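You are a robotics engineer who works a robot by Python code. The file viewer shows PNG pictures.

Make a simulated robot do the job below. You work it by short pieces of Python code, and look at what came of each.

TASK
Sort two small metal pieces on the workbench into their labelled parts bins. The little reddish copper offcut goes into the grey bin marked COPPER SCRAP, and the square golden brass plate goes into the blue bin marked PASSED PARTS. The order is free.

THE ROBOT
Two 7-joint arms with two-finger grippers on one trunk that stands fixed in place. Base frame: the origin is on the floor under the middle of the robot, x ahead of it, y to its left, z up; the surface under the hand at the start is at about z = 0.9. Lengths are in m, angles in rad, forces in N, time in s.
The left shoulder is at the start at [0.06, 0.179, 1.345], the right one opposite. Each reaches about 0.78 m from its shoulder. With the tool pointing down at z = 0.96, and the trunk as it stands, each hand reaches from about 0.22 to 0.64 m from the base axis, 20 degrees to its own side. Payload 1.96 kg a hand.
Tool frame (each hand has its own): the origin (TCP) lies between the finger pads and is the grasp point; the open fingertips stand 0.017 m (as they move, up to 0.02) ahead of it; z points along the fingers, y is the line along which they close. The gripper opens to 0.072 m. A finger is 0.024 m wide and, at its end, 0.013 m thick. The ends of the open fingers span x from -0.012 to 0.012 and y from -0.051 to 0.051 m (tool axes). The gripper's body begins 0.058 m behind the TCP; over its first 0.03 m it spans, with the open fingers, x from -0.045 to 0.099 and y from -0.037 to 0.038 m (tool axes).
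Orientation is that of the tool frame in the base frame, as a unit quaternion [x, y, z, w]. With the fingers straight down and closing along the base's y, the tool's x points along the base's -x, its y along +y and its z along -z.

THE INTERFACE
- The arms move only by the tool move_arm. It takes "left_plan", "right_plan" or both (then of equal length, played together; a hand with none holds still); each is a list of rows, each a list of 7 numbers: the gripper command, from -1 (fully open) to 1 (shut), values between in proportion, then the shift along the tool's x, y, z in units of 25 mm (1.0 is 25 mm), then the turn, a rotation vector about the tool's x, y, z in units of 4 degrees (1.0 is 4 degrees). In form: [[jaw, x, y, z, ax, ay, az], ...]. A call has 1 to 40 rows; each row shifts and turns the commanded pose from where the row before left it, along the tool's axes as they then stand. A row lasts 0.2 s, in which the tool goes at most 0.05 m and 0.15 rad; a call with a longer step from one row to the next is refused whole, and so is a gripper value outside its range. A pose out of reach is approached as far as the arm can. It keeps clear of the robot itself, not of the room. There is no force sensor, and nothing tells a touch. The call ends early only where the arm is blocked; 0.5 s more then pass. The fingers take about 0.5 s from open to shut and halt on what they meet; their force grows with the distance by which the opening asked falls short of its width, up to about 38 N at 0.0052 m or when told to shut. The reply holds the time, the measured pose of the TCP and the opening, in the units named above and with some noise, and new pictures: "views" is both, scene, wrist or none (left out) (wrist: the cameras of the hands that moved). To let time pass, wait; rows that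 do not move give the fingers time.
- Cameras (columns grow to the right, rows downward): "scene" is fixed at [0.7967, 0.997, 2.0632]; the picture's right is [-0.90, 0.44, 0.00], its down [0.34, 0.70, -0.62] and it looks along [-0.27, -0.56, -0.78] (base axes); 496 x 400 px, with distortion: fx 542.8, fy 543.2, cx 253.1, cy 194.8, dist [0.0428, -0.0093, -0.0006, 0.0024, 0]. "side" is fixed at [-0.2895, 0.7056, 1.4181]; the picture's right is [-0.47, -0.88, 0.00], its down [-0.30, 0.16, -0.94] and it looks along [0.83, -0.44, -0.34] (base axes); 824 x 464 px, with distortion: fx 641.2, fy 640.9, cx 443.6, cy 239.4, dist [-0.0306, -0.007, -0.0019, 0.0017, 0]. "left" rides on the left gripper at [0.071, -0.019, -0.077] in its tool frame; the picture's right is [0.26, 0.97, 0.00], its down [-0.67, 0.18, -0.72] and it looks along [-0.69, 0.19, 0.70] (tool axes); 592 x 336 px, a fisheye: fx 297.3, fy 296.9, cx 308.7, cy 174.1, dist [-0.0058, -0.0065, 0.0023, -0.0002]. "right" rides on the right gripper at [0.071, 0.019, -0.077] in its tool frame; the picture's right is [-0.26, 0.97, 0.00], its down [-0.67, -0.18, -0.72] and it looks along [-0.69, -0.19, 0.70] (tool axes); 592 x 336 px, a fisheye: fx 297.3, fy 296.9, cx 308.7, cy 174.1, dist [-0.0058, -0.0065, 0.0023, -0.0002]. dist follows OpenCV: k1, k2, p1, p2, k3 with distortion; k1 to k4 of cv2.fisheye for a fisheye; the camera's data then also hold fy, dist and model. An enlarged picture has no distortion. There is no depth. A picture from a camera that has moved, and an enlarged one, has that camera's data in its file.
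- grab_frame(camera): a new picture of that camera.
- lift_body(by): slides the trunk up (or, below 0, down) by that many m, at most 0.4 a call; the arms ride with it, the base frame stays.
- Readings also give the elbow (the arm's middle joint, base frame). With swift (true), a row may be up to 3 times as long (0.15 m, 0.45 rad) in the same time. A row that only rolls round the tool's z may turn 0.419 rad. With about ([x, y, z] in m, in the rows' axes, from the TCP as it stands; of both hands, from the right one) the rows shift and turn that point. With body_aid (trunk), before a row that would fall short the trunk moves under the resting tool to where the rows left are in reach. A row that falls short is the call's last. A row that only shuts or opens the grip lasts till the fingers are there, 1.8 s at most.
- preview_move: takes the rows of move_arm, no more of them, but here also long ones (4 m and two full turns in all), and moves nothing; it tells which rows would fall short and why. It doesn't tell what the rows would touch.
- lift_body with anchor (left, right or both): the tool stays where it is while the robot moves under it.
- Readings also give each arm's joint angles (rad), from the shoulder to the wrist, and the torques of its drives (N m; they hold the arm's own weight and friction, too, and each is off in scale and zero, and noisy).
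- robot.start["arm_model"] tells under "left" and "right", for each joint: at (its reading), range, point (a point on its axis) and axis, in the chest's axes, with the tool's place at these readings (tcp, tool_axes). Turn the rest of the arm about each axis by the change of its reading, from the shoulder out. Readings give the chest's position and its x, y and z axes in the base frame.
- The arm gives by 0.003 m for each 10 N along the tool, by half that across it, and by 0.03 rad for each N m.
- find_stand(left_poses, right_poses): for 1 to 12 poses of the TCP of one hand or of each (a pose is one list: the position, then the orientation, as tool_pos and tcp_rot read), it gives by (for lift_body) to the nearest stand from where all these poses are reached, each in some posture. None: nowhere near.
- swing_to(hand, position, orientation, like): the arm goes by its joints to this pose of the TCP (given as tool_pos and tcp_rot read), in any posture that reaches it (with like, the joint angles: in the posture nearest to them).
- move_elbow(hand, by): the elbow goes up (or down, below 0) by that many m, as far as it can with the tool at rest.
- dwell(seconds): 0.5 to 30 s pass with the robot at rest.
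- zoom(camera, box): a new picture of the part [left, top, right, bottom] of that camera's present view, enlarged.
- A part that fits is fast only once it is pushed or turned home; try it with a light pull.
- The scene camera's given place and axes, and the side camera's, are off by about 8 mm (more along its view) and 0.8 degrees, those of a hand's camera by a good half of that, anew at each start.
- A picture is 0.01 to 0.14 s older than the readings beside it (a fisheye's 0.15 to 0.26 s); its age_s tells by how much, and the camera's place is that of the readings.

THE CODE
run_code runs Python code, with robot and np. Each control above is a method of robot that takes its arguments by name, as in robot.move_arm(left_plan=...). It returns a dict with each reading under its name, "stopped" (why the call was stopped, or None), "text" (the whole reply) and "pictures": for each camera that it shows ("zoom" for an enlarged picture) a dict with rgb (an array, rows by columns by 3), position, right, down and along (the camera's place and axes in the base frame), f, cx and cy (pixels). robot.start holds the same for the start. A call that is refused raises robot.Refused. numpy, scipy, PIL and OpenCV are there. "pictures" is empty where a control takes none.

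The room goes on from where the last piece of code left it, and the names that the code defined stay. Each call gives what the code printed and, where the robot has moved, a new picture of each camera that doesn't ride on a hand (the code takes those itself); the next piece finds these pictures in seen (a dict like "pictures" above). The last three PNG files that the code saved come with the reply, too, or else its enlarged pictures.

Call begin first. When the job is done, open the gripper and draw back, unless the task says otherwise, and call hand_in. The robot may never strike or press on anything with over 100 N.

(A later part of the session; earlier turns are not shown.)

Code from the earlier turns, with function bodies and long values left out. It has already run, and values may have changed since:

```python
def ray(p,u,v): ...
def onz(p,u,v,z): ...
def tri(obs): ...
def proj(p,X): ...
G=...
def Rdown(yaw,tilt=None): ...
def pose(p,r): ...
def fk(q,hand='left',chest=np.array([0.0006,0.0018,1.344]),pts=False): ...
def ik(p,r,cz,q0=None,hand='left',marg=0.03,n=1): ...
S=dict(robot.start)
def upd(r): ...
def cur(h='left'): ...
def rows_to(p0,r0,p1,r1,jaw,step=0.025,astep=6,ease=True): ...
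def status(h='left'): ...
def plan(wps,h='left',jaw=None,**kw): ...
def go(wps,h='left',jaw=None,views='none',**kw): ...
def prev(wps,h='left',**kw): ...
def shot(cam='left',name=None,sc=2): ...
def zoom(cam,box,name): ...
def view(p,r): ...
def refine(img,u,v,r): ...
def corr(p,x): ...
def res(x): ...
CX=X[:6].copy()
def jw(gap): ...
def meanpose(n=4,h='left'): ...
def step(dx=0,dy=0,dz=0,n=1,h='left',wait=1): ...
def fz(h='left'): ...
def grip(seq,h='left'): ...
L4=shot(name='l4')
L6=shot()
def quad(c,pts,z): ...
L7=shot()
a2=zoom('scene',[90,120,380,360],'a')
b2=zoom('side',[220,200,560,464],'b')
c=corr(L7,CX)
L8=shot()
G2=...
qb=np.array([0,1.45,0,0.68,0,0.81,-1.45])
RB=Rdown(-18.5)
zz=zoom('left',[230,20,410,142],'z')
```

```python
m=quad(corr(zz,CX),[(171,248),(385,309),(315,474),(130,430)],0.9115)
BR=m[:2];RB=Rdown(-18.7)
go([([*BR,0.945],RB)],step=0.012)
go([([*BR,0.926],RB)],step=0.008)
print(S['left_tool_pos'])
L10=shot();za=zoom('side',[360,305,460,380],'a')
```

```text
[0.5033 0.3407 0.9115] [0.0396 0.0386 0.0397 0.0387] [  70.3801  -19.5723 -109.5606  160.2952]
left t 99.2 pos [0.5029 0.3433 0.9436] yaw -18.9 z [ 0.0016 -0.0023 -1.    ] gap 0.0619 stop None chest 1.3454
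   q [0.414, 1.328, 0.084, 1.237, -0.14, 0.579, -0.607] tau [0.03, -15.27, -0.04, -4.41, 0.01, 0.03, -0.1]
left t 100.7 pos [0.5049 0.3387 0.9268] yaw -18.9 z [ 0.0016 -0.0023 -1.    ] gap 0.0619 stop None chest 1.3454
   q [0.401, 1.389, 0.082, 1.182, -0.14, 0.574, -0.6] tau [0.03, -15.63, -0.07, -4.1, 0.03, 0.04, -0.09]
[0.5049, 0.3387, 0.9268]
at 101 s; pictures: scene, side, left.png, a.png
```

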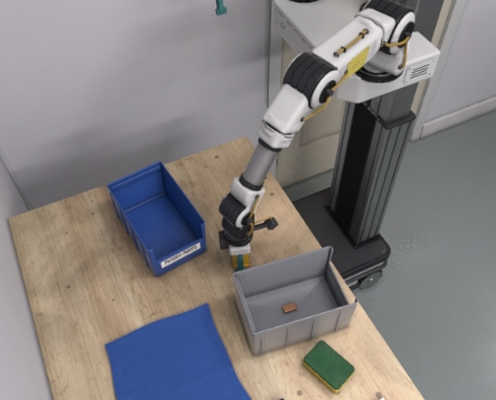

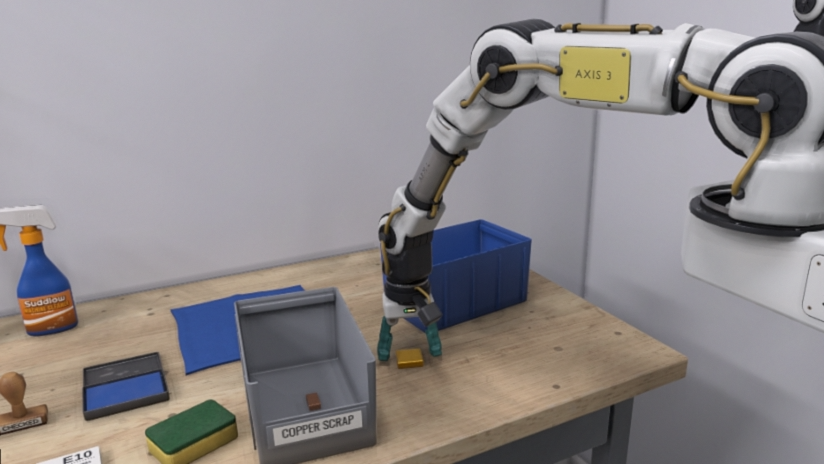

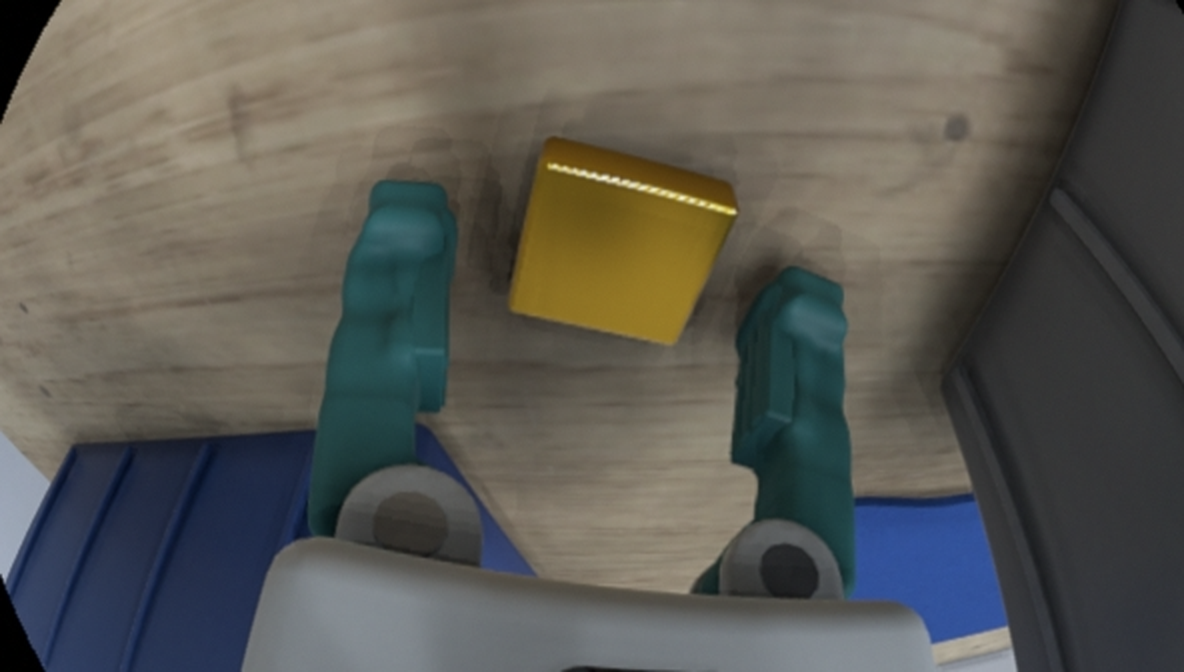

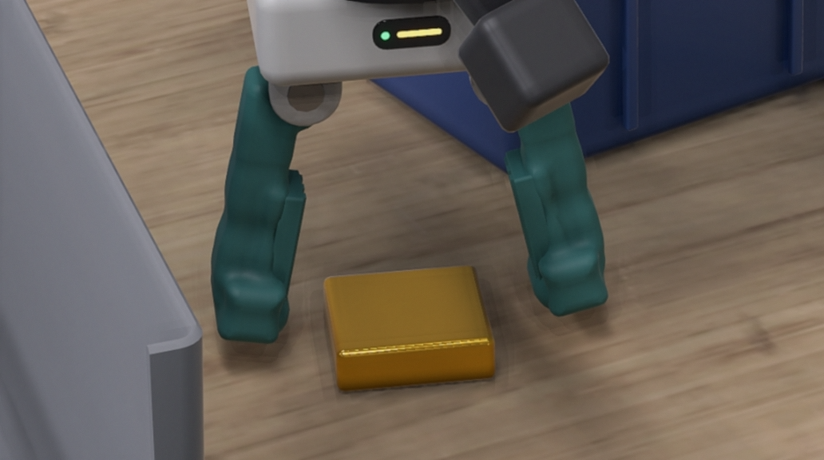

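```python
step(dx=0.002,dy=0.0013,dz=0.003,n=2);status()
grip([jw(0.054),jw(0.047),jw(0.047)])
z=S['left_tool_pos'][2]
step(dz=float(np.clip(z-0.9205,0,0.004)),n=2);status()
grip([jw(0.04),jw(0.034),1,1])
step(dz=-0.02,n=5,wait=2);status()
za=zoom('left',[230,60,390,200],'a')
upd(robot.dwell(seconds=3));status()
zb=zoom('left',[230,60,390,200],'b')
zc=zoom('side',[370,310,450,375],'c')
```

```text
left t 101.6 pos [0.5026 0.3414 0.9232] yaw -18.9 z [ 0.0033 -0.0046 -1.    ] gap 0.0619 stop None chest 1.3454
   q [0.41, 1.395, 0.082, 1.183, -0.14, 0.567, -0.607] tau [0.13, -15.59, -0.1, -4.19, 0.04, 0.11, -0.11]
left t 102.7 pos [0.5027 0.3407 0.9237] yaw -18.9 z [ 0.0016 -0.0023 -1.    ] gap 0.0469 stop None chest 1.3454
   q [0.408, 1.396, 0.082, 1.18, -0.14, 0.571, -0.606] tau [0.11, -15.38, 0.05, -4.4, 0.05, 0.18, -0.11]
left t 103.4 pos [0.5032 0.3406 0.9197] yaw -18.9 z [-0.0007 -0.0039 -1.    ] gap 0.0469 stop None chest 1.3454
   q [0.407, 1.41, 0.082, 1.162, -0.14, 0.576, -0.607] tau [0.41, -15.19, -0.01, -4.39, 0.02, 0.03, -0.13]
left t 104.8 pos [0.5029 0.3405 0.9197] yaw -19.0 z [ 0.0023  0.0016 -1.    ] gap 0.04 stop None chest 1.3454
   q [0.401, 1.405, 0.075, 1.173, -0.141, 0.564, -0.6] tau [0.16, -14.95, -0.25, -3.86, 0.03, 0.25, -0.1]
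left t 106.3 pos [0.502  0.3418 0.9399] yaw -19.0 z [ 0.0023  0.0016 -1.    ] gap 0.04 stop None chest 1.3454
   q [0.403, 1.335, 0.077, 1.237, -0.141, 0.569, -0.599] tau [0.11, -15.52, -0.01, -4.79, 0.05, 0.16, -0.11]
left t 109.3 pos [0.5019 0.3418 0.9397] yaw -19.0 z [ 0.0026  0.0036 -1.    ] gap 0.04 stop None chest 1.3454
   q [0.403, 1.335, 0.077, 1.237, -0.141, 0.569, -0.599] tau [0.13, -15.95, 0.04, -4.6, 0.03, 0.1, -0.11]
at 109 s; pictures: scene, side, a.png, b.png, c.png
```

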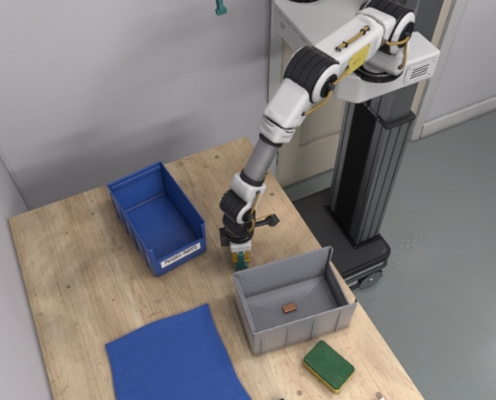

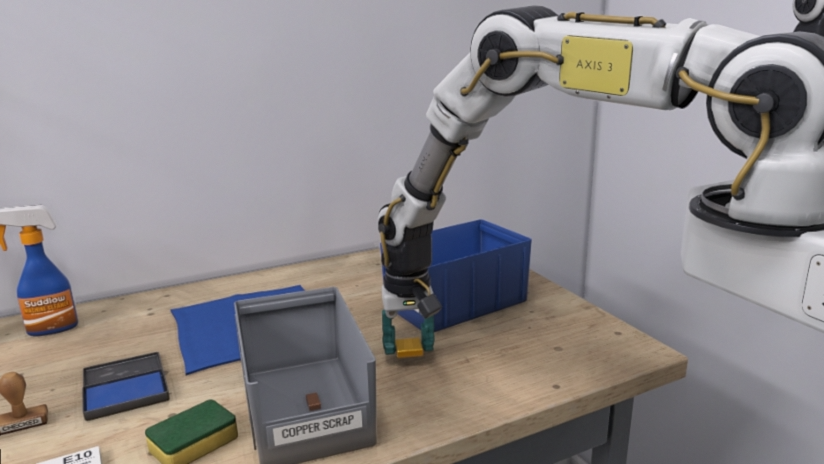

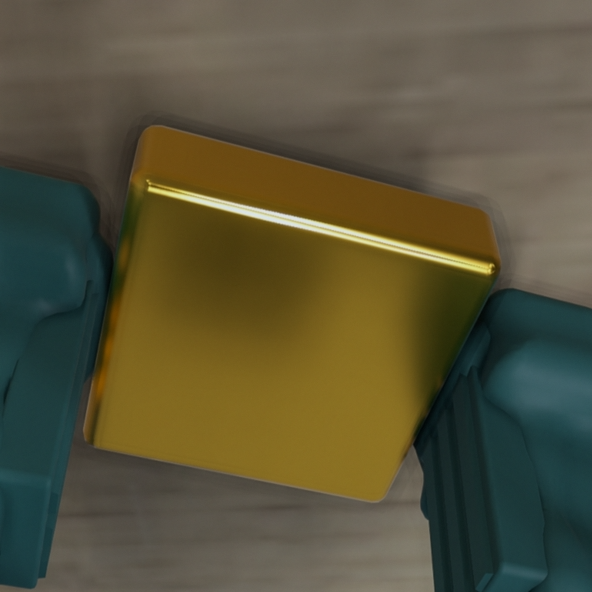

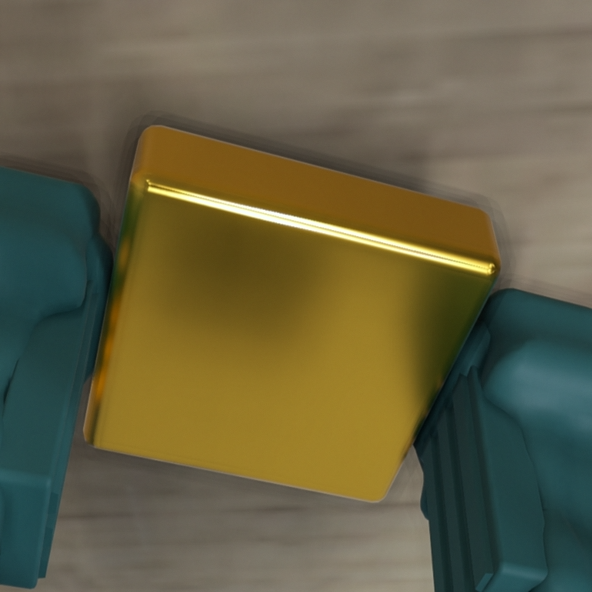

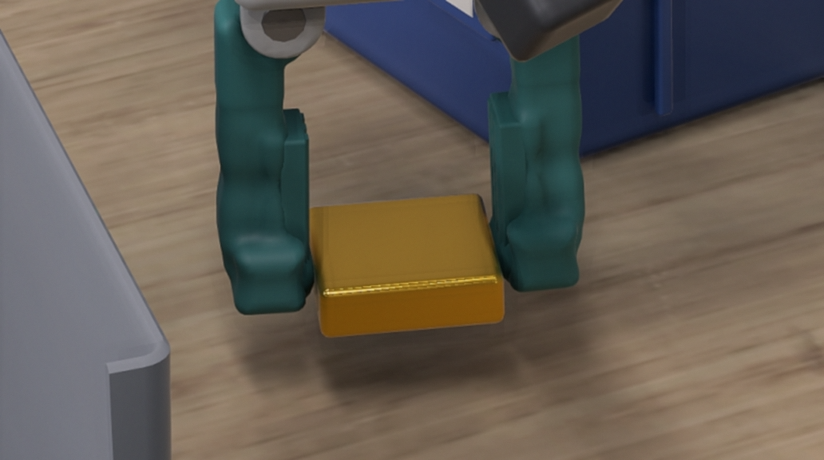

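```python
RP=Rdown(-84.5,[0,-11,0])
w=[([0.503,0.338,1.07],RB),([0.56,0.25,1.072],Rdown(-84.5,[0,-11,0])),([0.656,0.168,1.07],RP)]
t=robot.preview_move(left_plan=plan(w,step=0.025))['text'];print(t)
if t.startswith('every'):
    go(w[:1],step=0.016)
    if S['left_finger_gap']>0.035: go(w[1:2],step=0.014,astep=5)
    if S['left_finger_gap']>0.035: go(w[2:],step=0.014)
    upd(robot.dwell(seconds=0.5));L11=shot()
```

```text
every row is in reach
left t 112.1 pos [0.5035 0.338  1.0689] yaw -18.4 z [ 0.001  -0.0062 -1.    ] gap 0.04 stop None chest 1.3454
   q [0.421, 0.951, 0.101, 1.48, -0.119, 0.717, -0.593] tau [0.58, -15.02, 0.03, -5.19, -0.01, 0.03, -0.16]
left t 115.9 pos [0.5613 0.2488 1.0729] yaw -84.2 z [ 0.1874  0.0023 -0.9823] gap 0.04 stop None chest 1.3454
   q [0.386, 0.977, 0.326, 1.489, -0.45, 0.553, -1.328] tau [-0.09, -15.81, 1.36, -5.21, -0.02, -0.21, -0.07]
left t 119.4 pos [0.6545 0.1678 1.0711] yaw -84.7 z [ 0.1889  0.0001 -0.982 ] gap 0.04 stop None chest 1.344
   q [0.129, 1.323, 0.349, 0.799, -0.426, 0.876, -1.304] tau [0.43, -18.3, 1.25, -6.3, 0.02, -0.14, -0.15]
at 120 s; pictures: scene, side, left.png
```

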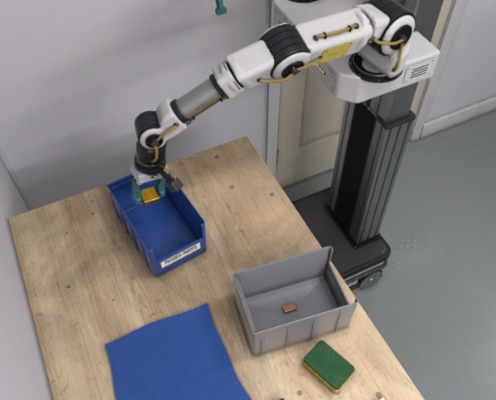

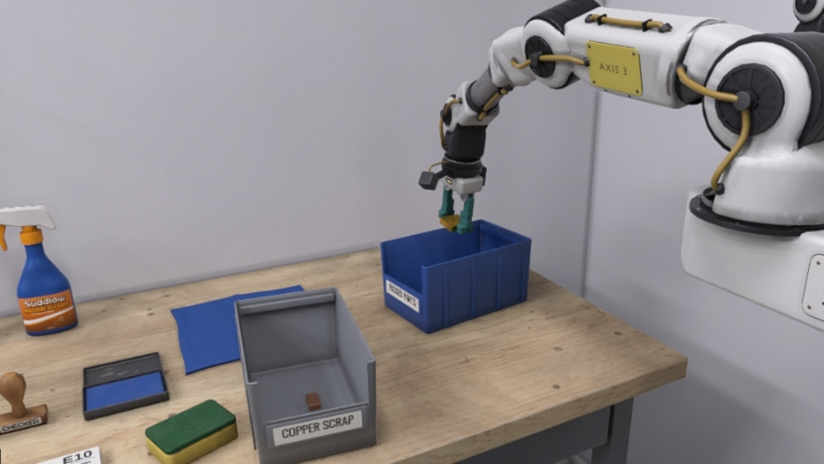

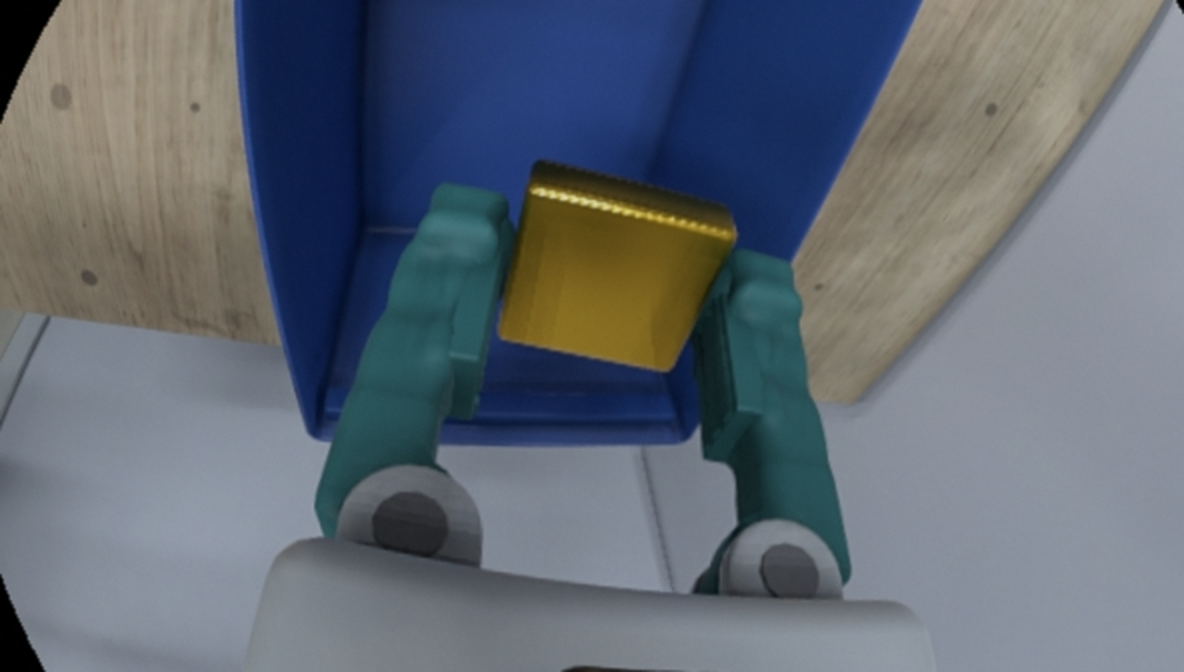

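```python
c=corr(L11,CX)
for nm,q in (('near',(235,10)),('near',(250,180)),('near',(278,340)),('nearback',(310,437)),('farback',(692,441)),('far',(795,258)),('far',(860,130)),('far',(920,3))): print(nm,onz(c,q[0]/2,q[1]/2,1.024))
for nm,q in (('floor near',(362,20)),('floor nearback',(364,229)),('floor far',(700,20)),('floor far',(655,160))): print(nm,onz(c,q[0]/2,q[1]/2,0.904))
print('knots',onz(c,61/2,96/2,0.9),onz(c,89/2,278/2,0.9),onz(c,195/2,106/2,0.9))
p,r=cur();print(p,r.as_matrix())
```

```text
near [0.5698 0.1998 1.024 ]
near [0.575 0.157 1.024]
near [0.5806 0.1002 1.024 ]
nearback [0.5887 0.0478 1.024 ]
farback [0.739  0.0646 1.024 ]
far [0.7267 0.1623 1.024 ]
far [0.7209 0.2074 1.024 ]
far [0.7162 0.2458 1.024 ]
floor near [0.5807 0.1604 0.904 ]
floor nearback [0.595  0.0533 0.904 ]
floor far [0.7164 0.1953 0.904 ]
floor far [0.7255 0.1225 0.904 ]
knots [0.4215 0.1129 0.9   ] [ 0.4144 -0.0084  0.9   ] [0.5036 0.1101 0.9   ]
[0.6545 0.1678 1.0711] [[-0.0892  0.9779  0.1889]
 [ 0.9959  0.0908  0.0001]
 [-0.017   0.1881 -0.982 ]]
at 120 s; pictures: none, as the robot has not moved
```

```python
upd(robot.lift_body(by=-0.06));status()
za=zoom('side',[370,160,550,340],'a')
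if S['left_finger_gap']>0.035 and abs(S['left_tool_pos'][0]-0.6545)<0.005:
    upd(robot.lift_body(by=-0.055));status()
zb=zoom('scene',[90,140,230,290],'b');L12=shot()
```

```text
left t 121.3 pos [0.655  0.1707 1.0104] yaw -84.7 z [ 0.1889  0.0001 -0.982 ] gap 0.04 stop None chest 1.2847
   q [0.134, 1.33, 0.368, 0.791, -0.449, 0.883, -1.297] tau [-0.31, -17.65, 1.31, -6.77, -0.01, -0.09, -0.14]
left t 122.6 pos [0.6554 0.1696 0.955 ] yaw -84.7 z [ 0.1918 -0.0025 -0.9814] gap 0.04 stop None chest 1.2285
   q [0.134, 1.33, 0.367, 0.796, -0.447, 0.88, -1.295] tau [-0.23, -17.61, 1.16, -6.73, -0.06, -0.16, -0.07]
at 123 s; pictures: scene, side, a.png, b.png, left.png
```

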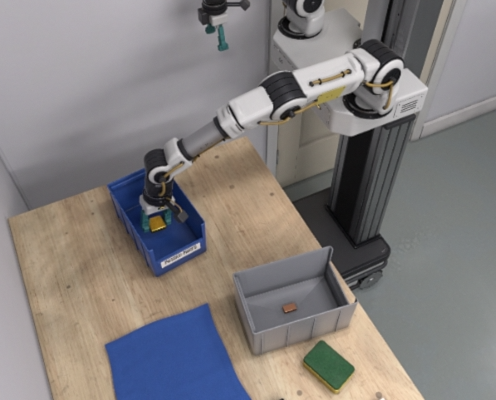

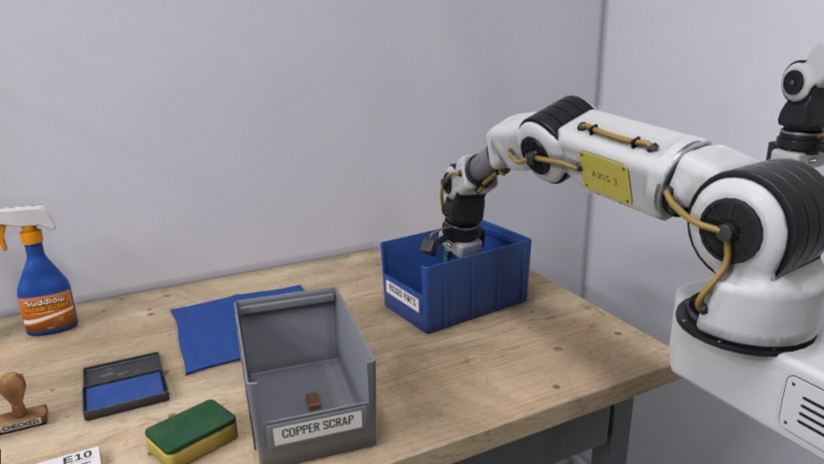

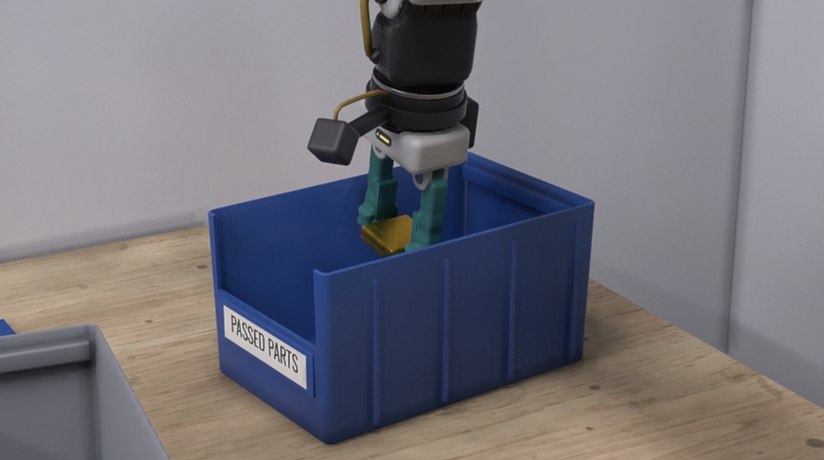

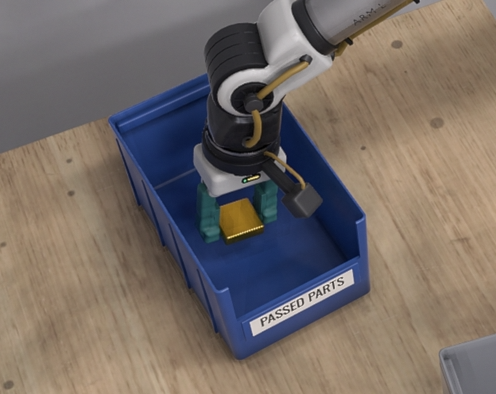

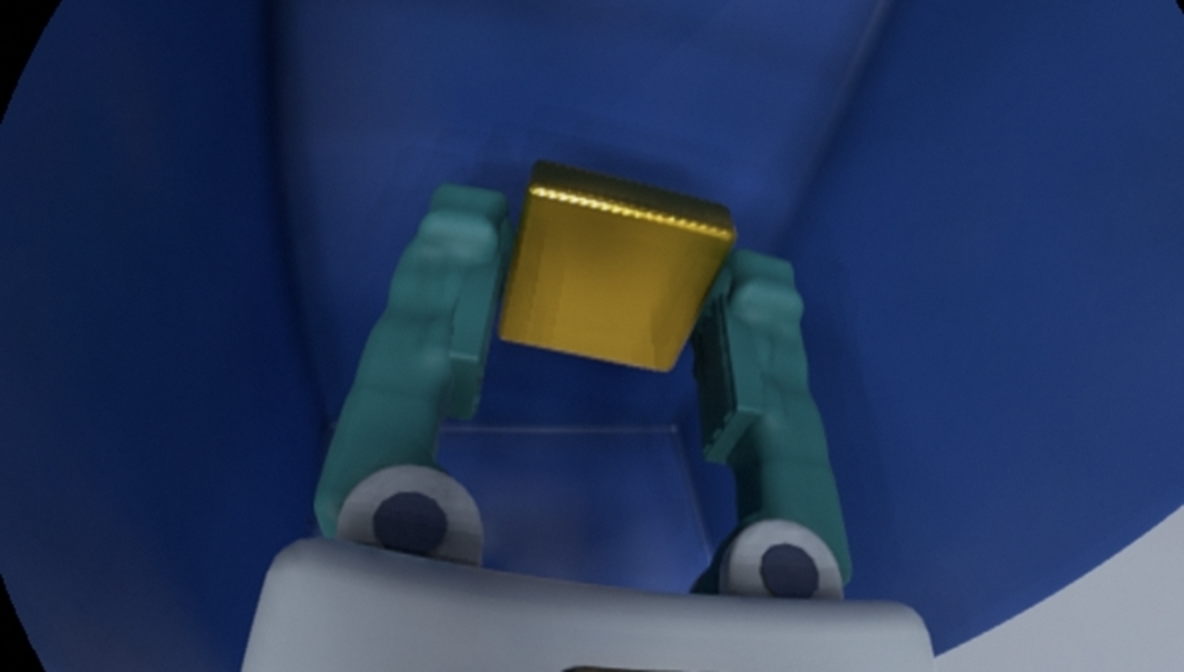

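```python
p,r=cur()
w=[([0.655,0.169,0.938],RP)]
t=robot.preview_move(left_plan=plan(w,step=0.005))['text'];print(t)
if t.startswith('every'):
    go(w,step=0.005); upd(robot.dwell(seconds=0.5));status()
    p,r=cur(); go([([p[0],p[1],0.9318],r)],step=0.003); upd(robot.dwell(seconds=0.5));status()
zb=zoom('scene',[90,140,230,290],'b');L12=shot()
```

```text
every row is in reach
left t 124.2 pos [0.6547 0.1689 0.9379] yaw -84.1 z [ 0.1873  0.0024 -0.9823] gap 0.04 stop None chest 1.2284
   q [0.127, 1.372, 0.36, 0.766, -0.449, 0.866, -1.29] tau [-0.09, -17.93, 1.04, -6.16, -0.07, -0.23, -0.06]
left t 124.7 pos [0.6545 0.169  0.9378] yaw -84.1 z [ 0.1873  0.0024 -0.9823] gap 0.04 stop None chest 1.2284
   q [0.127, 1.372, 0.36, 0.766, -0.449, 0.866, -1.29] tau [0.11, -17.89, 1.22, -6.58, 0.0, -0.16, -0.1]
left t 126.3 pos [0.6559 0.1693 0.933 ] yaw -84.1 z [ 0.1873  0.0024 -0.9823] gap 0.04 stop None chest 1.2284
   q [0.12, 1.396, 0.358, 0.738, -0.449, 0.867, -1.293] tau [-0.19, -17.71, 1.04, -6.27, -0.05, -0.23, -0.08]
left t 126.8 pos [0.6558 0.1693 0.9329] yaw -84.1 z [ 0.1873  0.0024 -0.9823] gap 0.04 stop None chest 1.2284
   q [0.12, 1.396, 0.358, 0.74, -0.449, 0.867, -1.293] tau [0.14, -18.02, 1.27, -6.47, -0.04, -0.16, -0.12]
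at 127 s; pictures: scene, side, b.png, left.png
```

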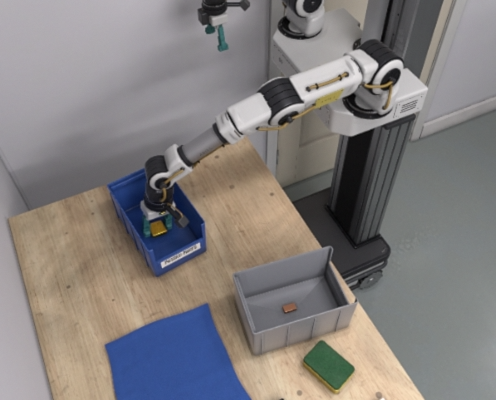

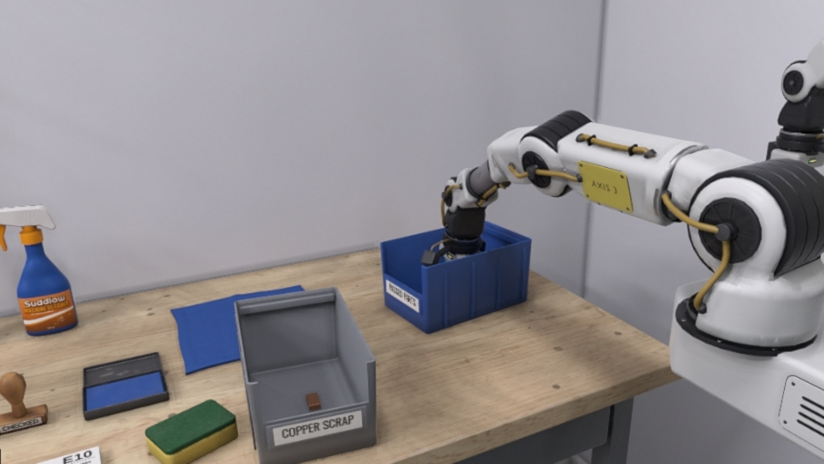

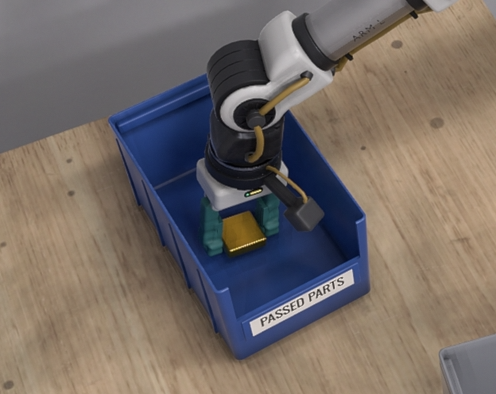

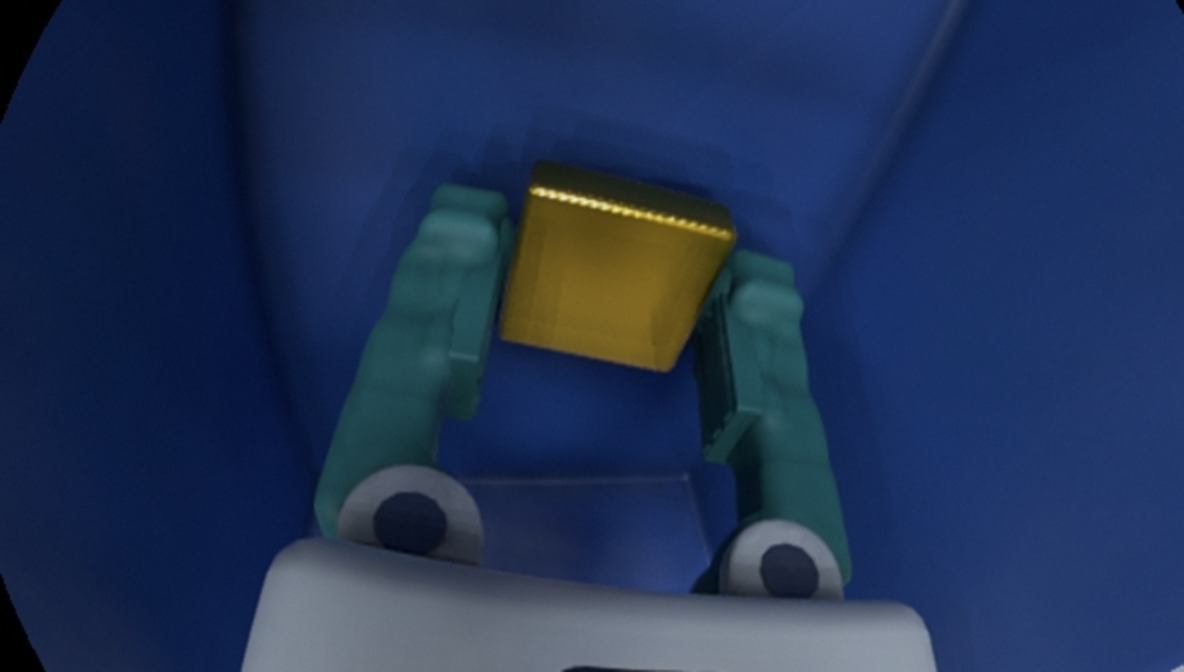

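```python
step(dz=0.001)
grip([jw(0.036),jw(0.036),jw(0.041),jw(0.041),jw(0.046),jw(0.046),jw(0.052),jw(0.052),jw(0.052)])
upd(robot.dwell(seconds=0.5))
zb=zoom('scene',[90,140,230,290],'b');L12=shot()
```

```text
left t 130.5 pos [0.6551 0.1676 0.9315] yaw -84.2 z [ 0.1858  0.0064 -0.9826] gap 0.0521 stop None chest 1.2284
   q [0.113, 1.408, 0.356, 0.717, -0.449, 0.876, -1.293] tau [0.08, -17.09, 1.02, -5.98, 0.0, -0.1, -0.11]
at 131 s; pictures: scene, side, b.png, left.png
```

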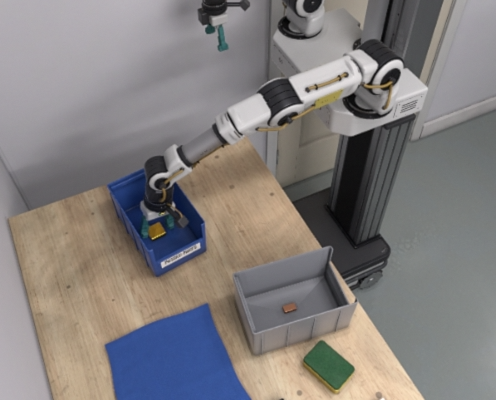

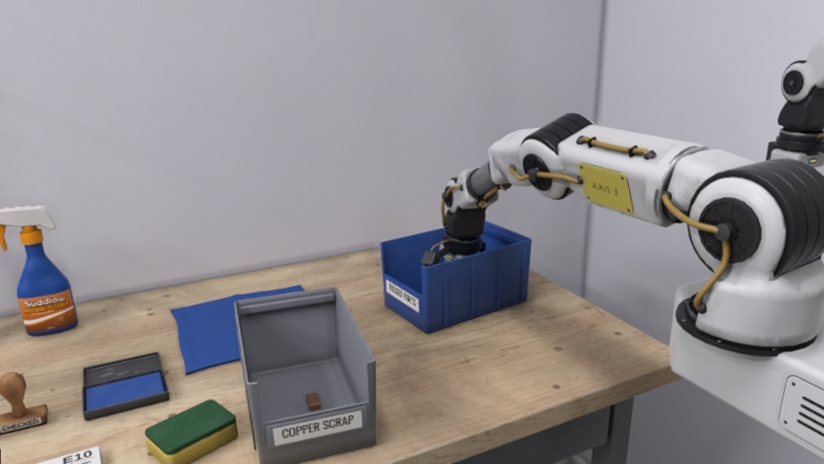

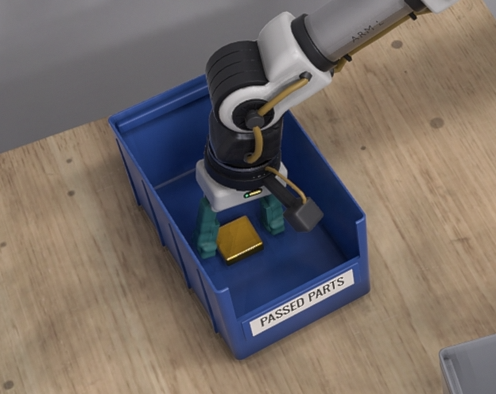

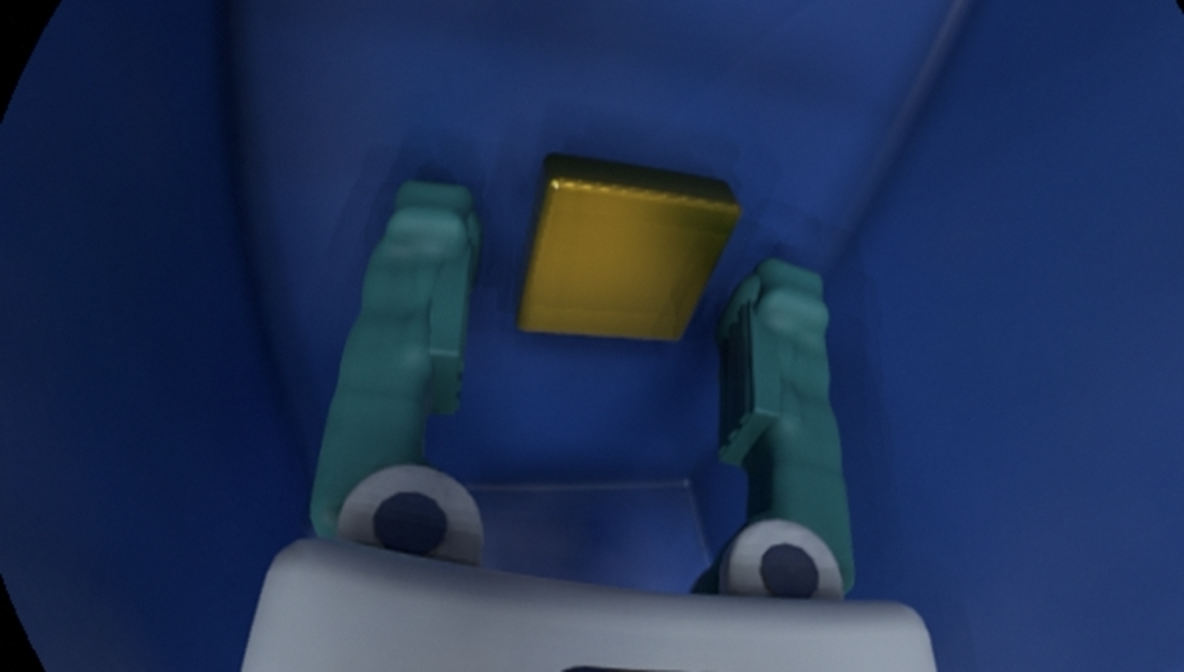

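```python
upd(robot.lift_body(by=0.16));status()
L13=shot()
if S['left_tool_pos'][2]>1.075:
    w=[([0.58,0.2,1.13],RP),([0.38,0.24,1.2],Rdown(-20))]
    t=robot.preview_move(left_plan=plan(w))['text'];print(t)
    if t.startswith('every'): go(w,jaw=-1.0)
upd(robot.dwell(seconds=2))
a3=zoom('scene',[90,120,380,360],'a');b3=zoom('side',[0,200,700,464],'b')
```

```text
left t 133.6 pos [0.6563 0.1685 1.09  ] yaw -84.2 z [ 0.1858  0.0064 -0.9826] gap 0.0521 stop None chest 1.3883
   q [0.119, 1.405, 0.367, 0.724, -0.463, 0.878, -1.288] tau [-0.2, -17.47, 0.99, -5.65, 0.0, -0.04, -0.06]
every row is in reach
left t 138.4 pos [0.3797 0.2416 1.1993] yaw -20.3 z [ 0.002  -0.0004 -1.    ] gap 0.072 stop None chest 1.3884
   q [0.349, 0.346, 0.162, 2.218, -0.096, 0.581, -0.468] tau [-0.24, -8.74, -0.23, -4.59, -0.02, 0.2, -0.12]
at 140 s; pictures: scene, side, left.png, a.png, b.png
```

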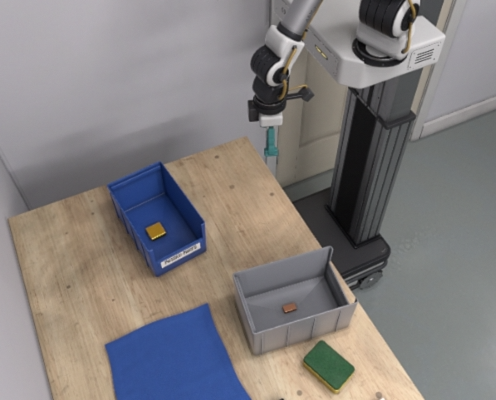

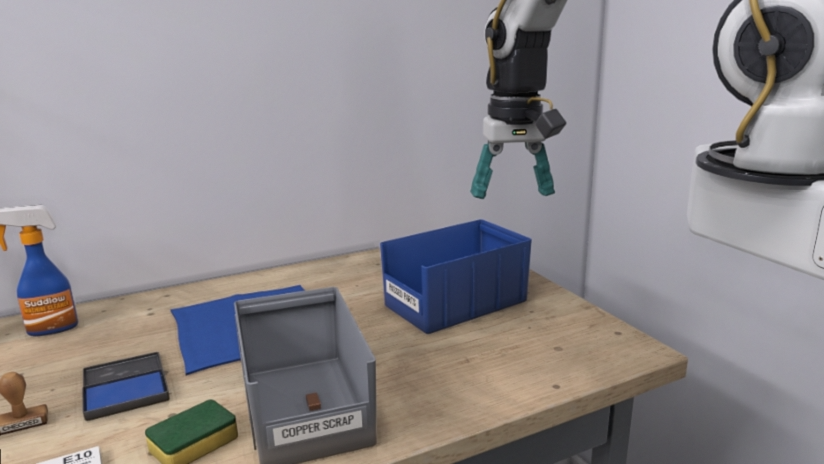

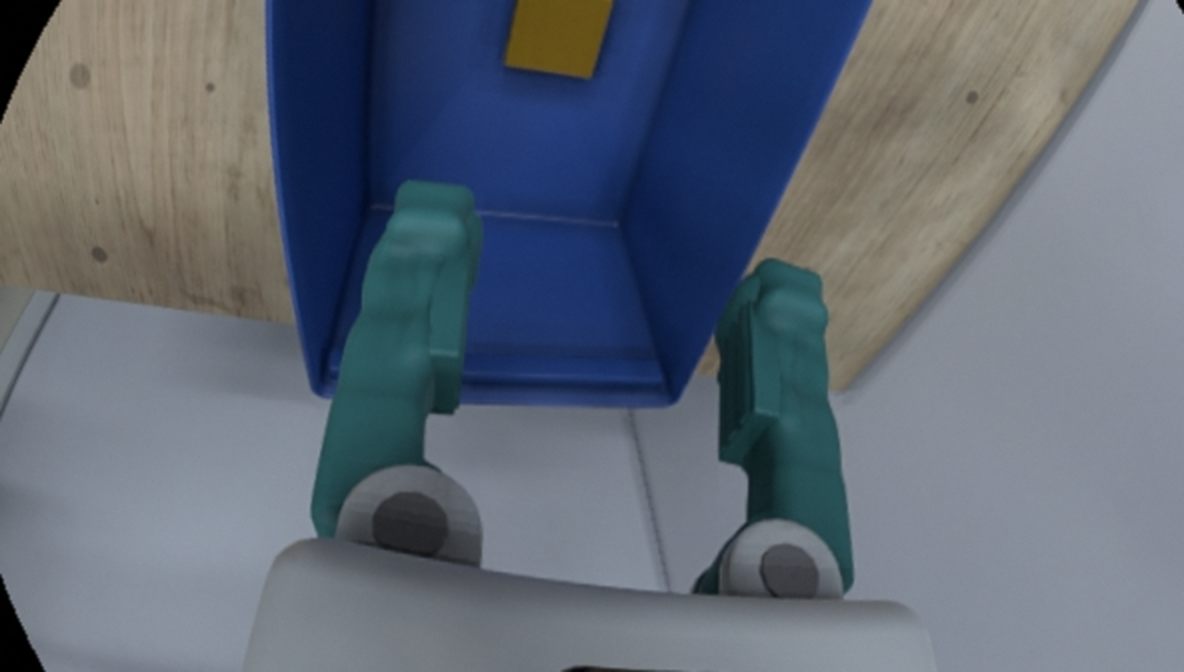

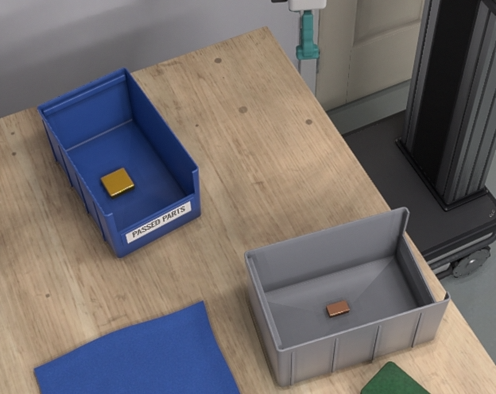

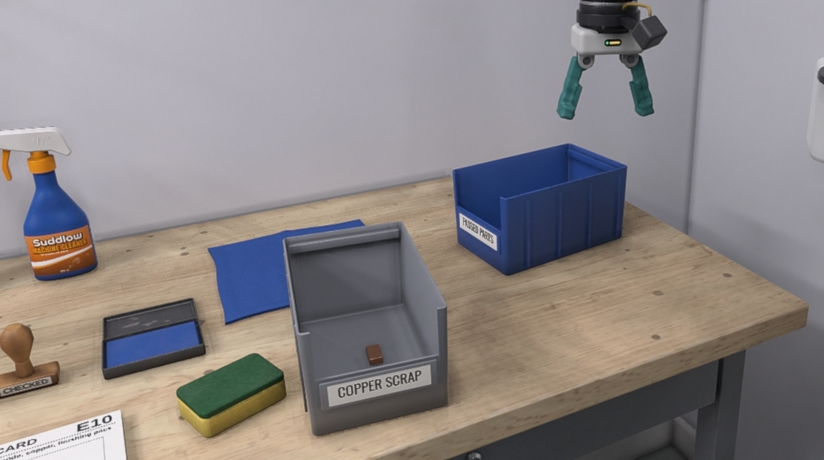

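Request:
hand_in()

```text
Handed in.
```

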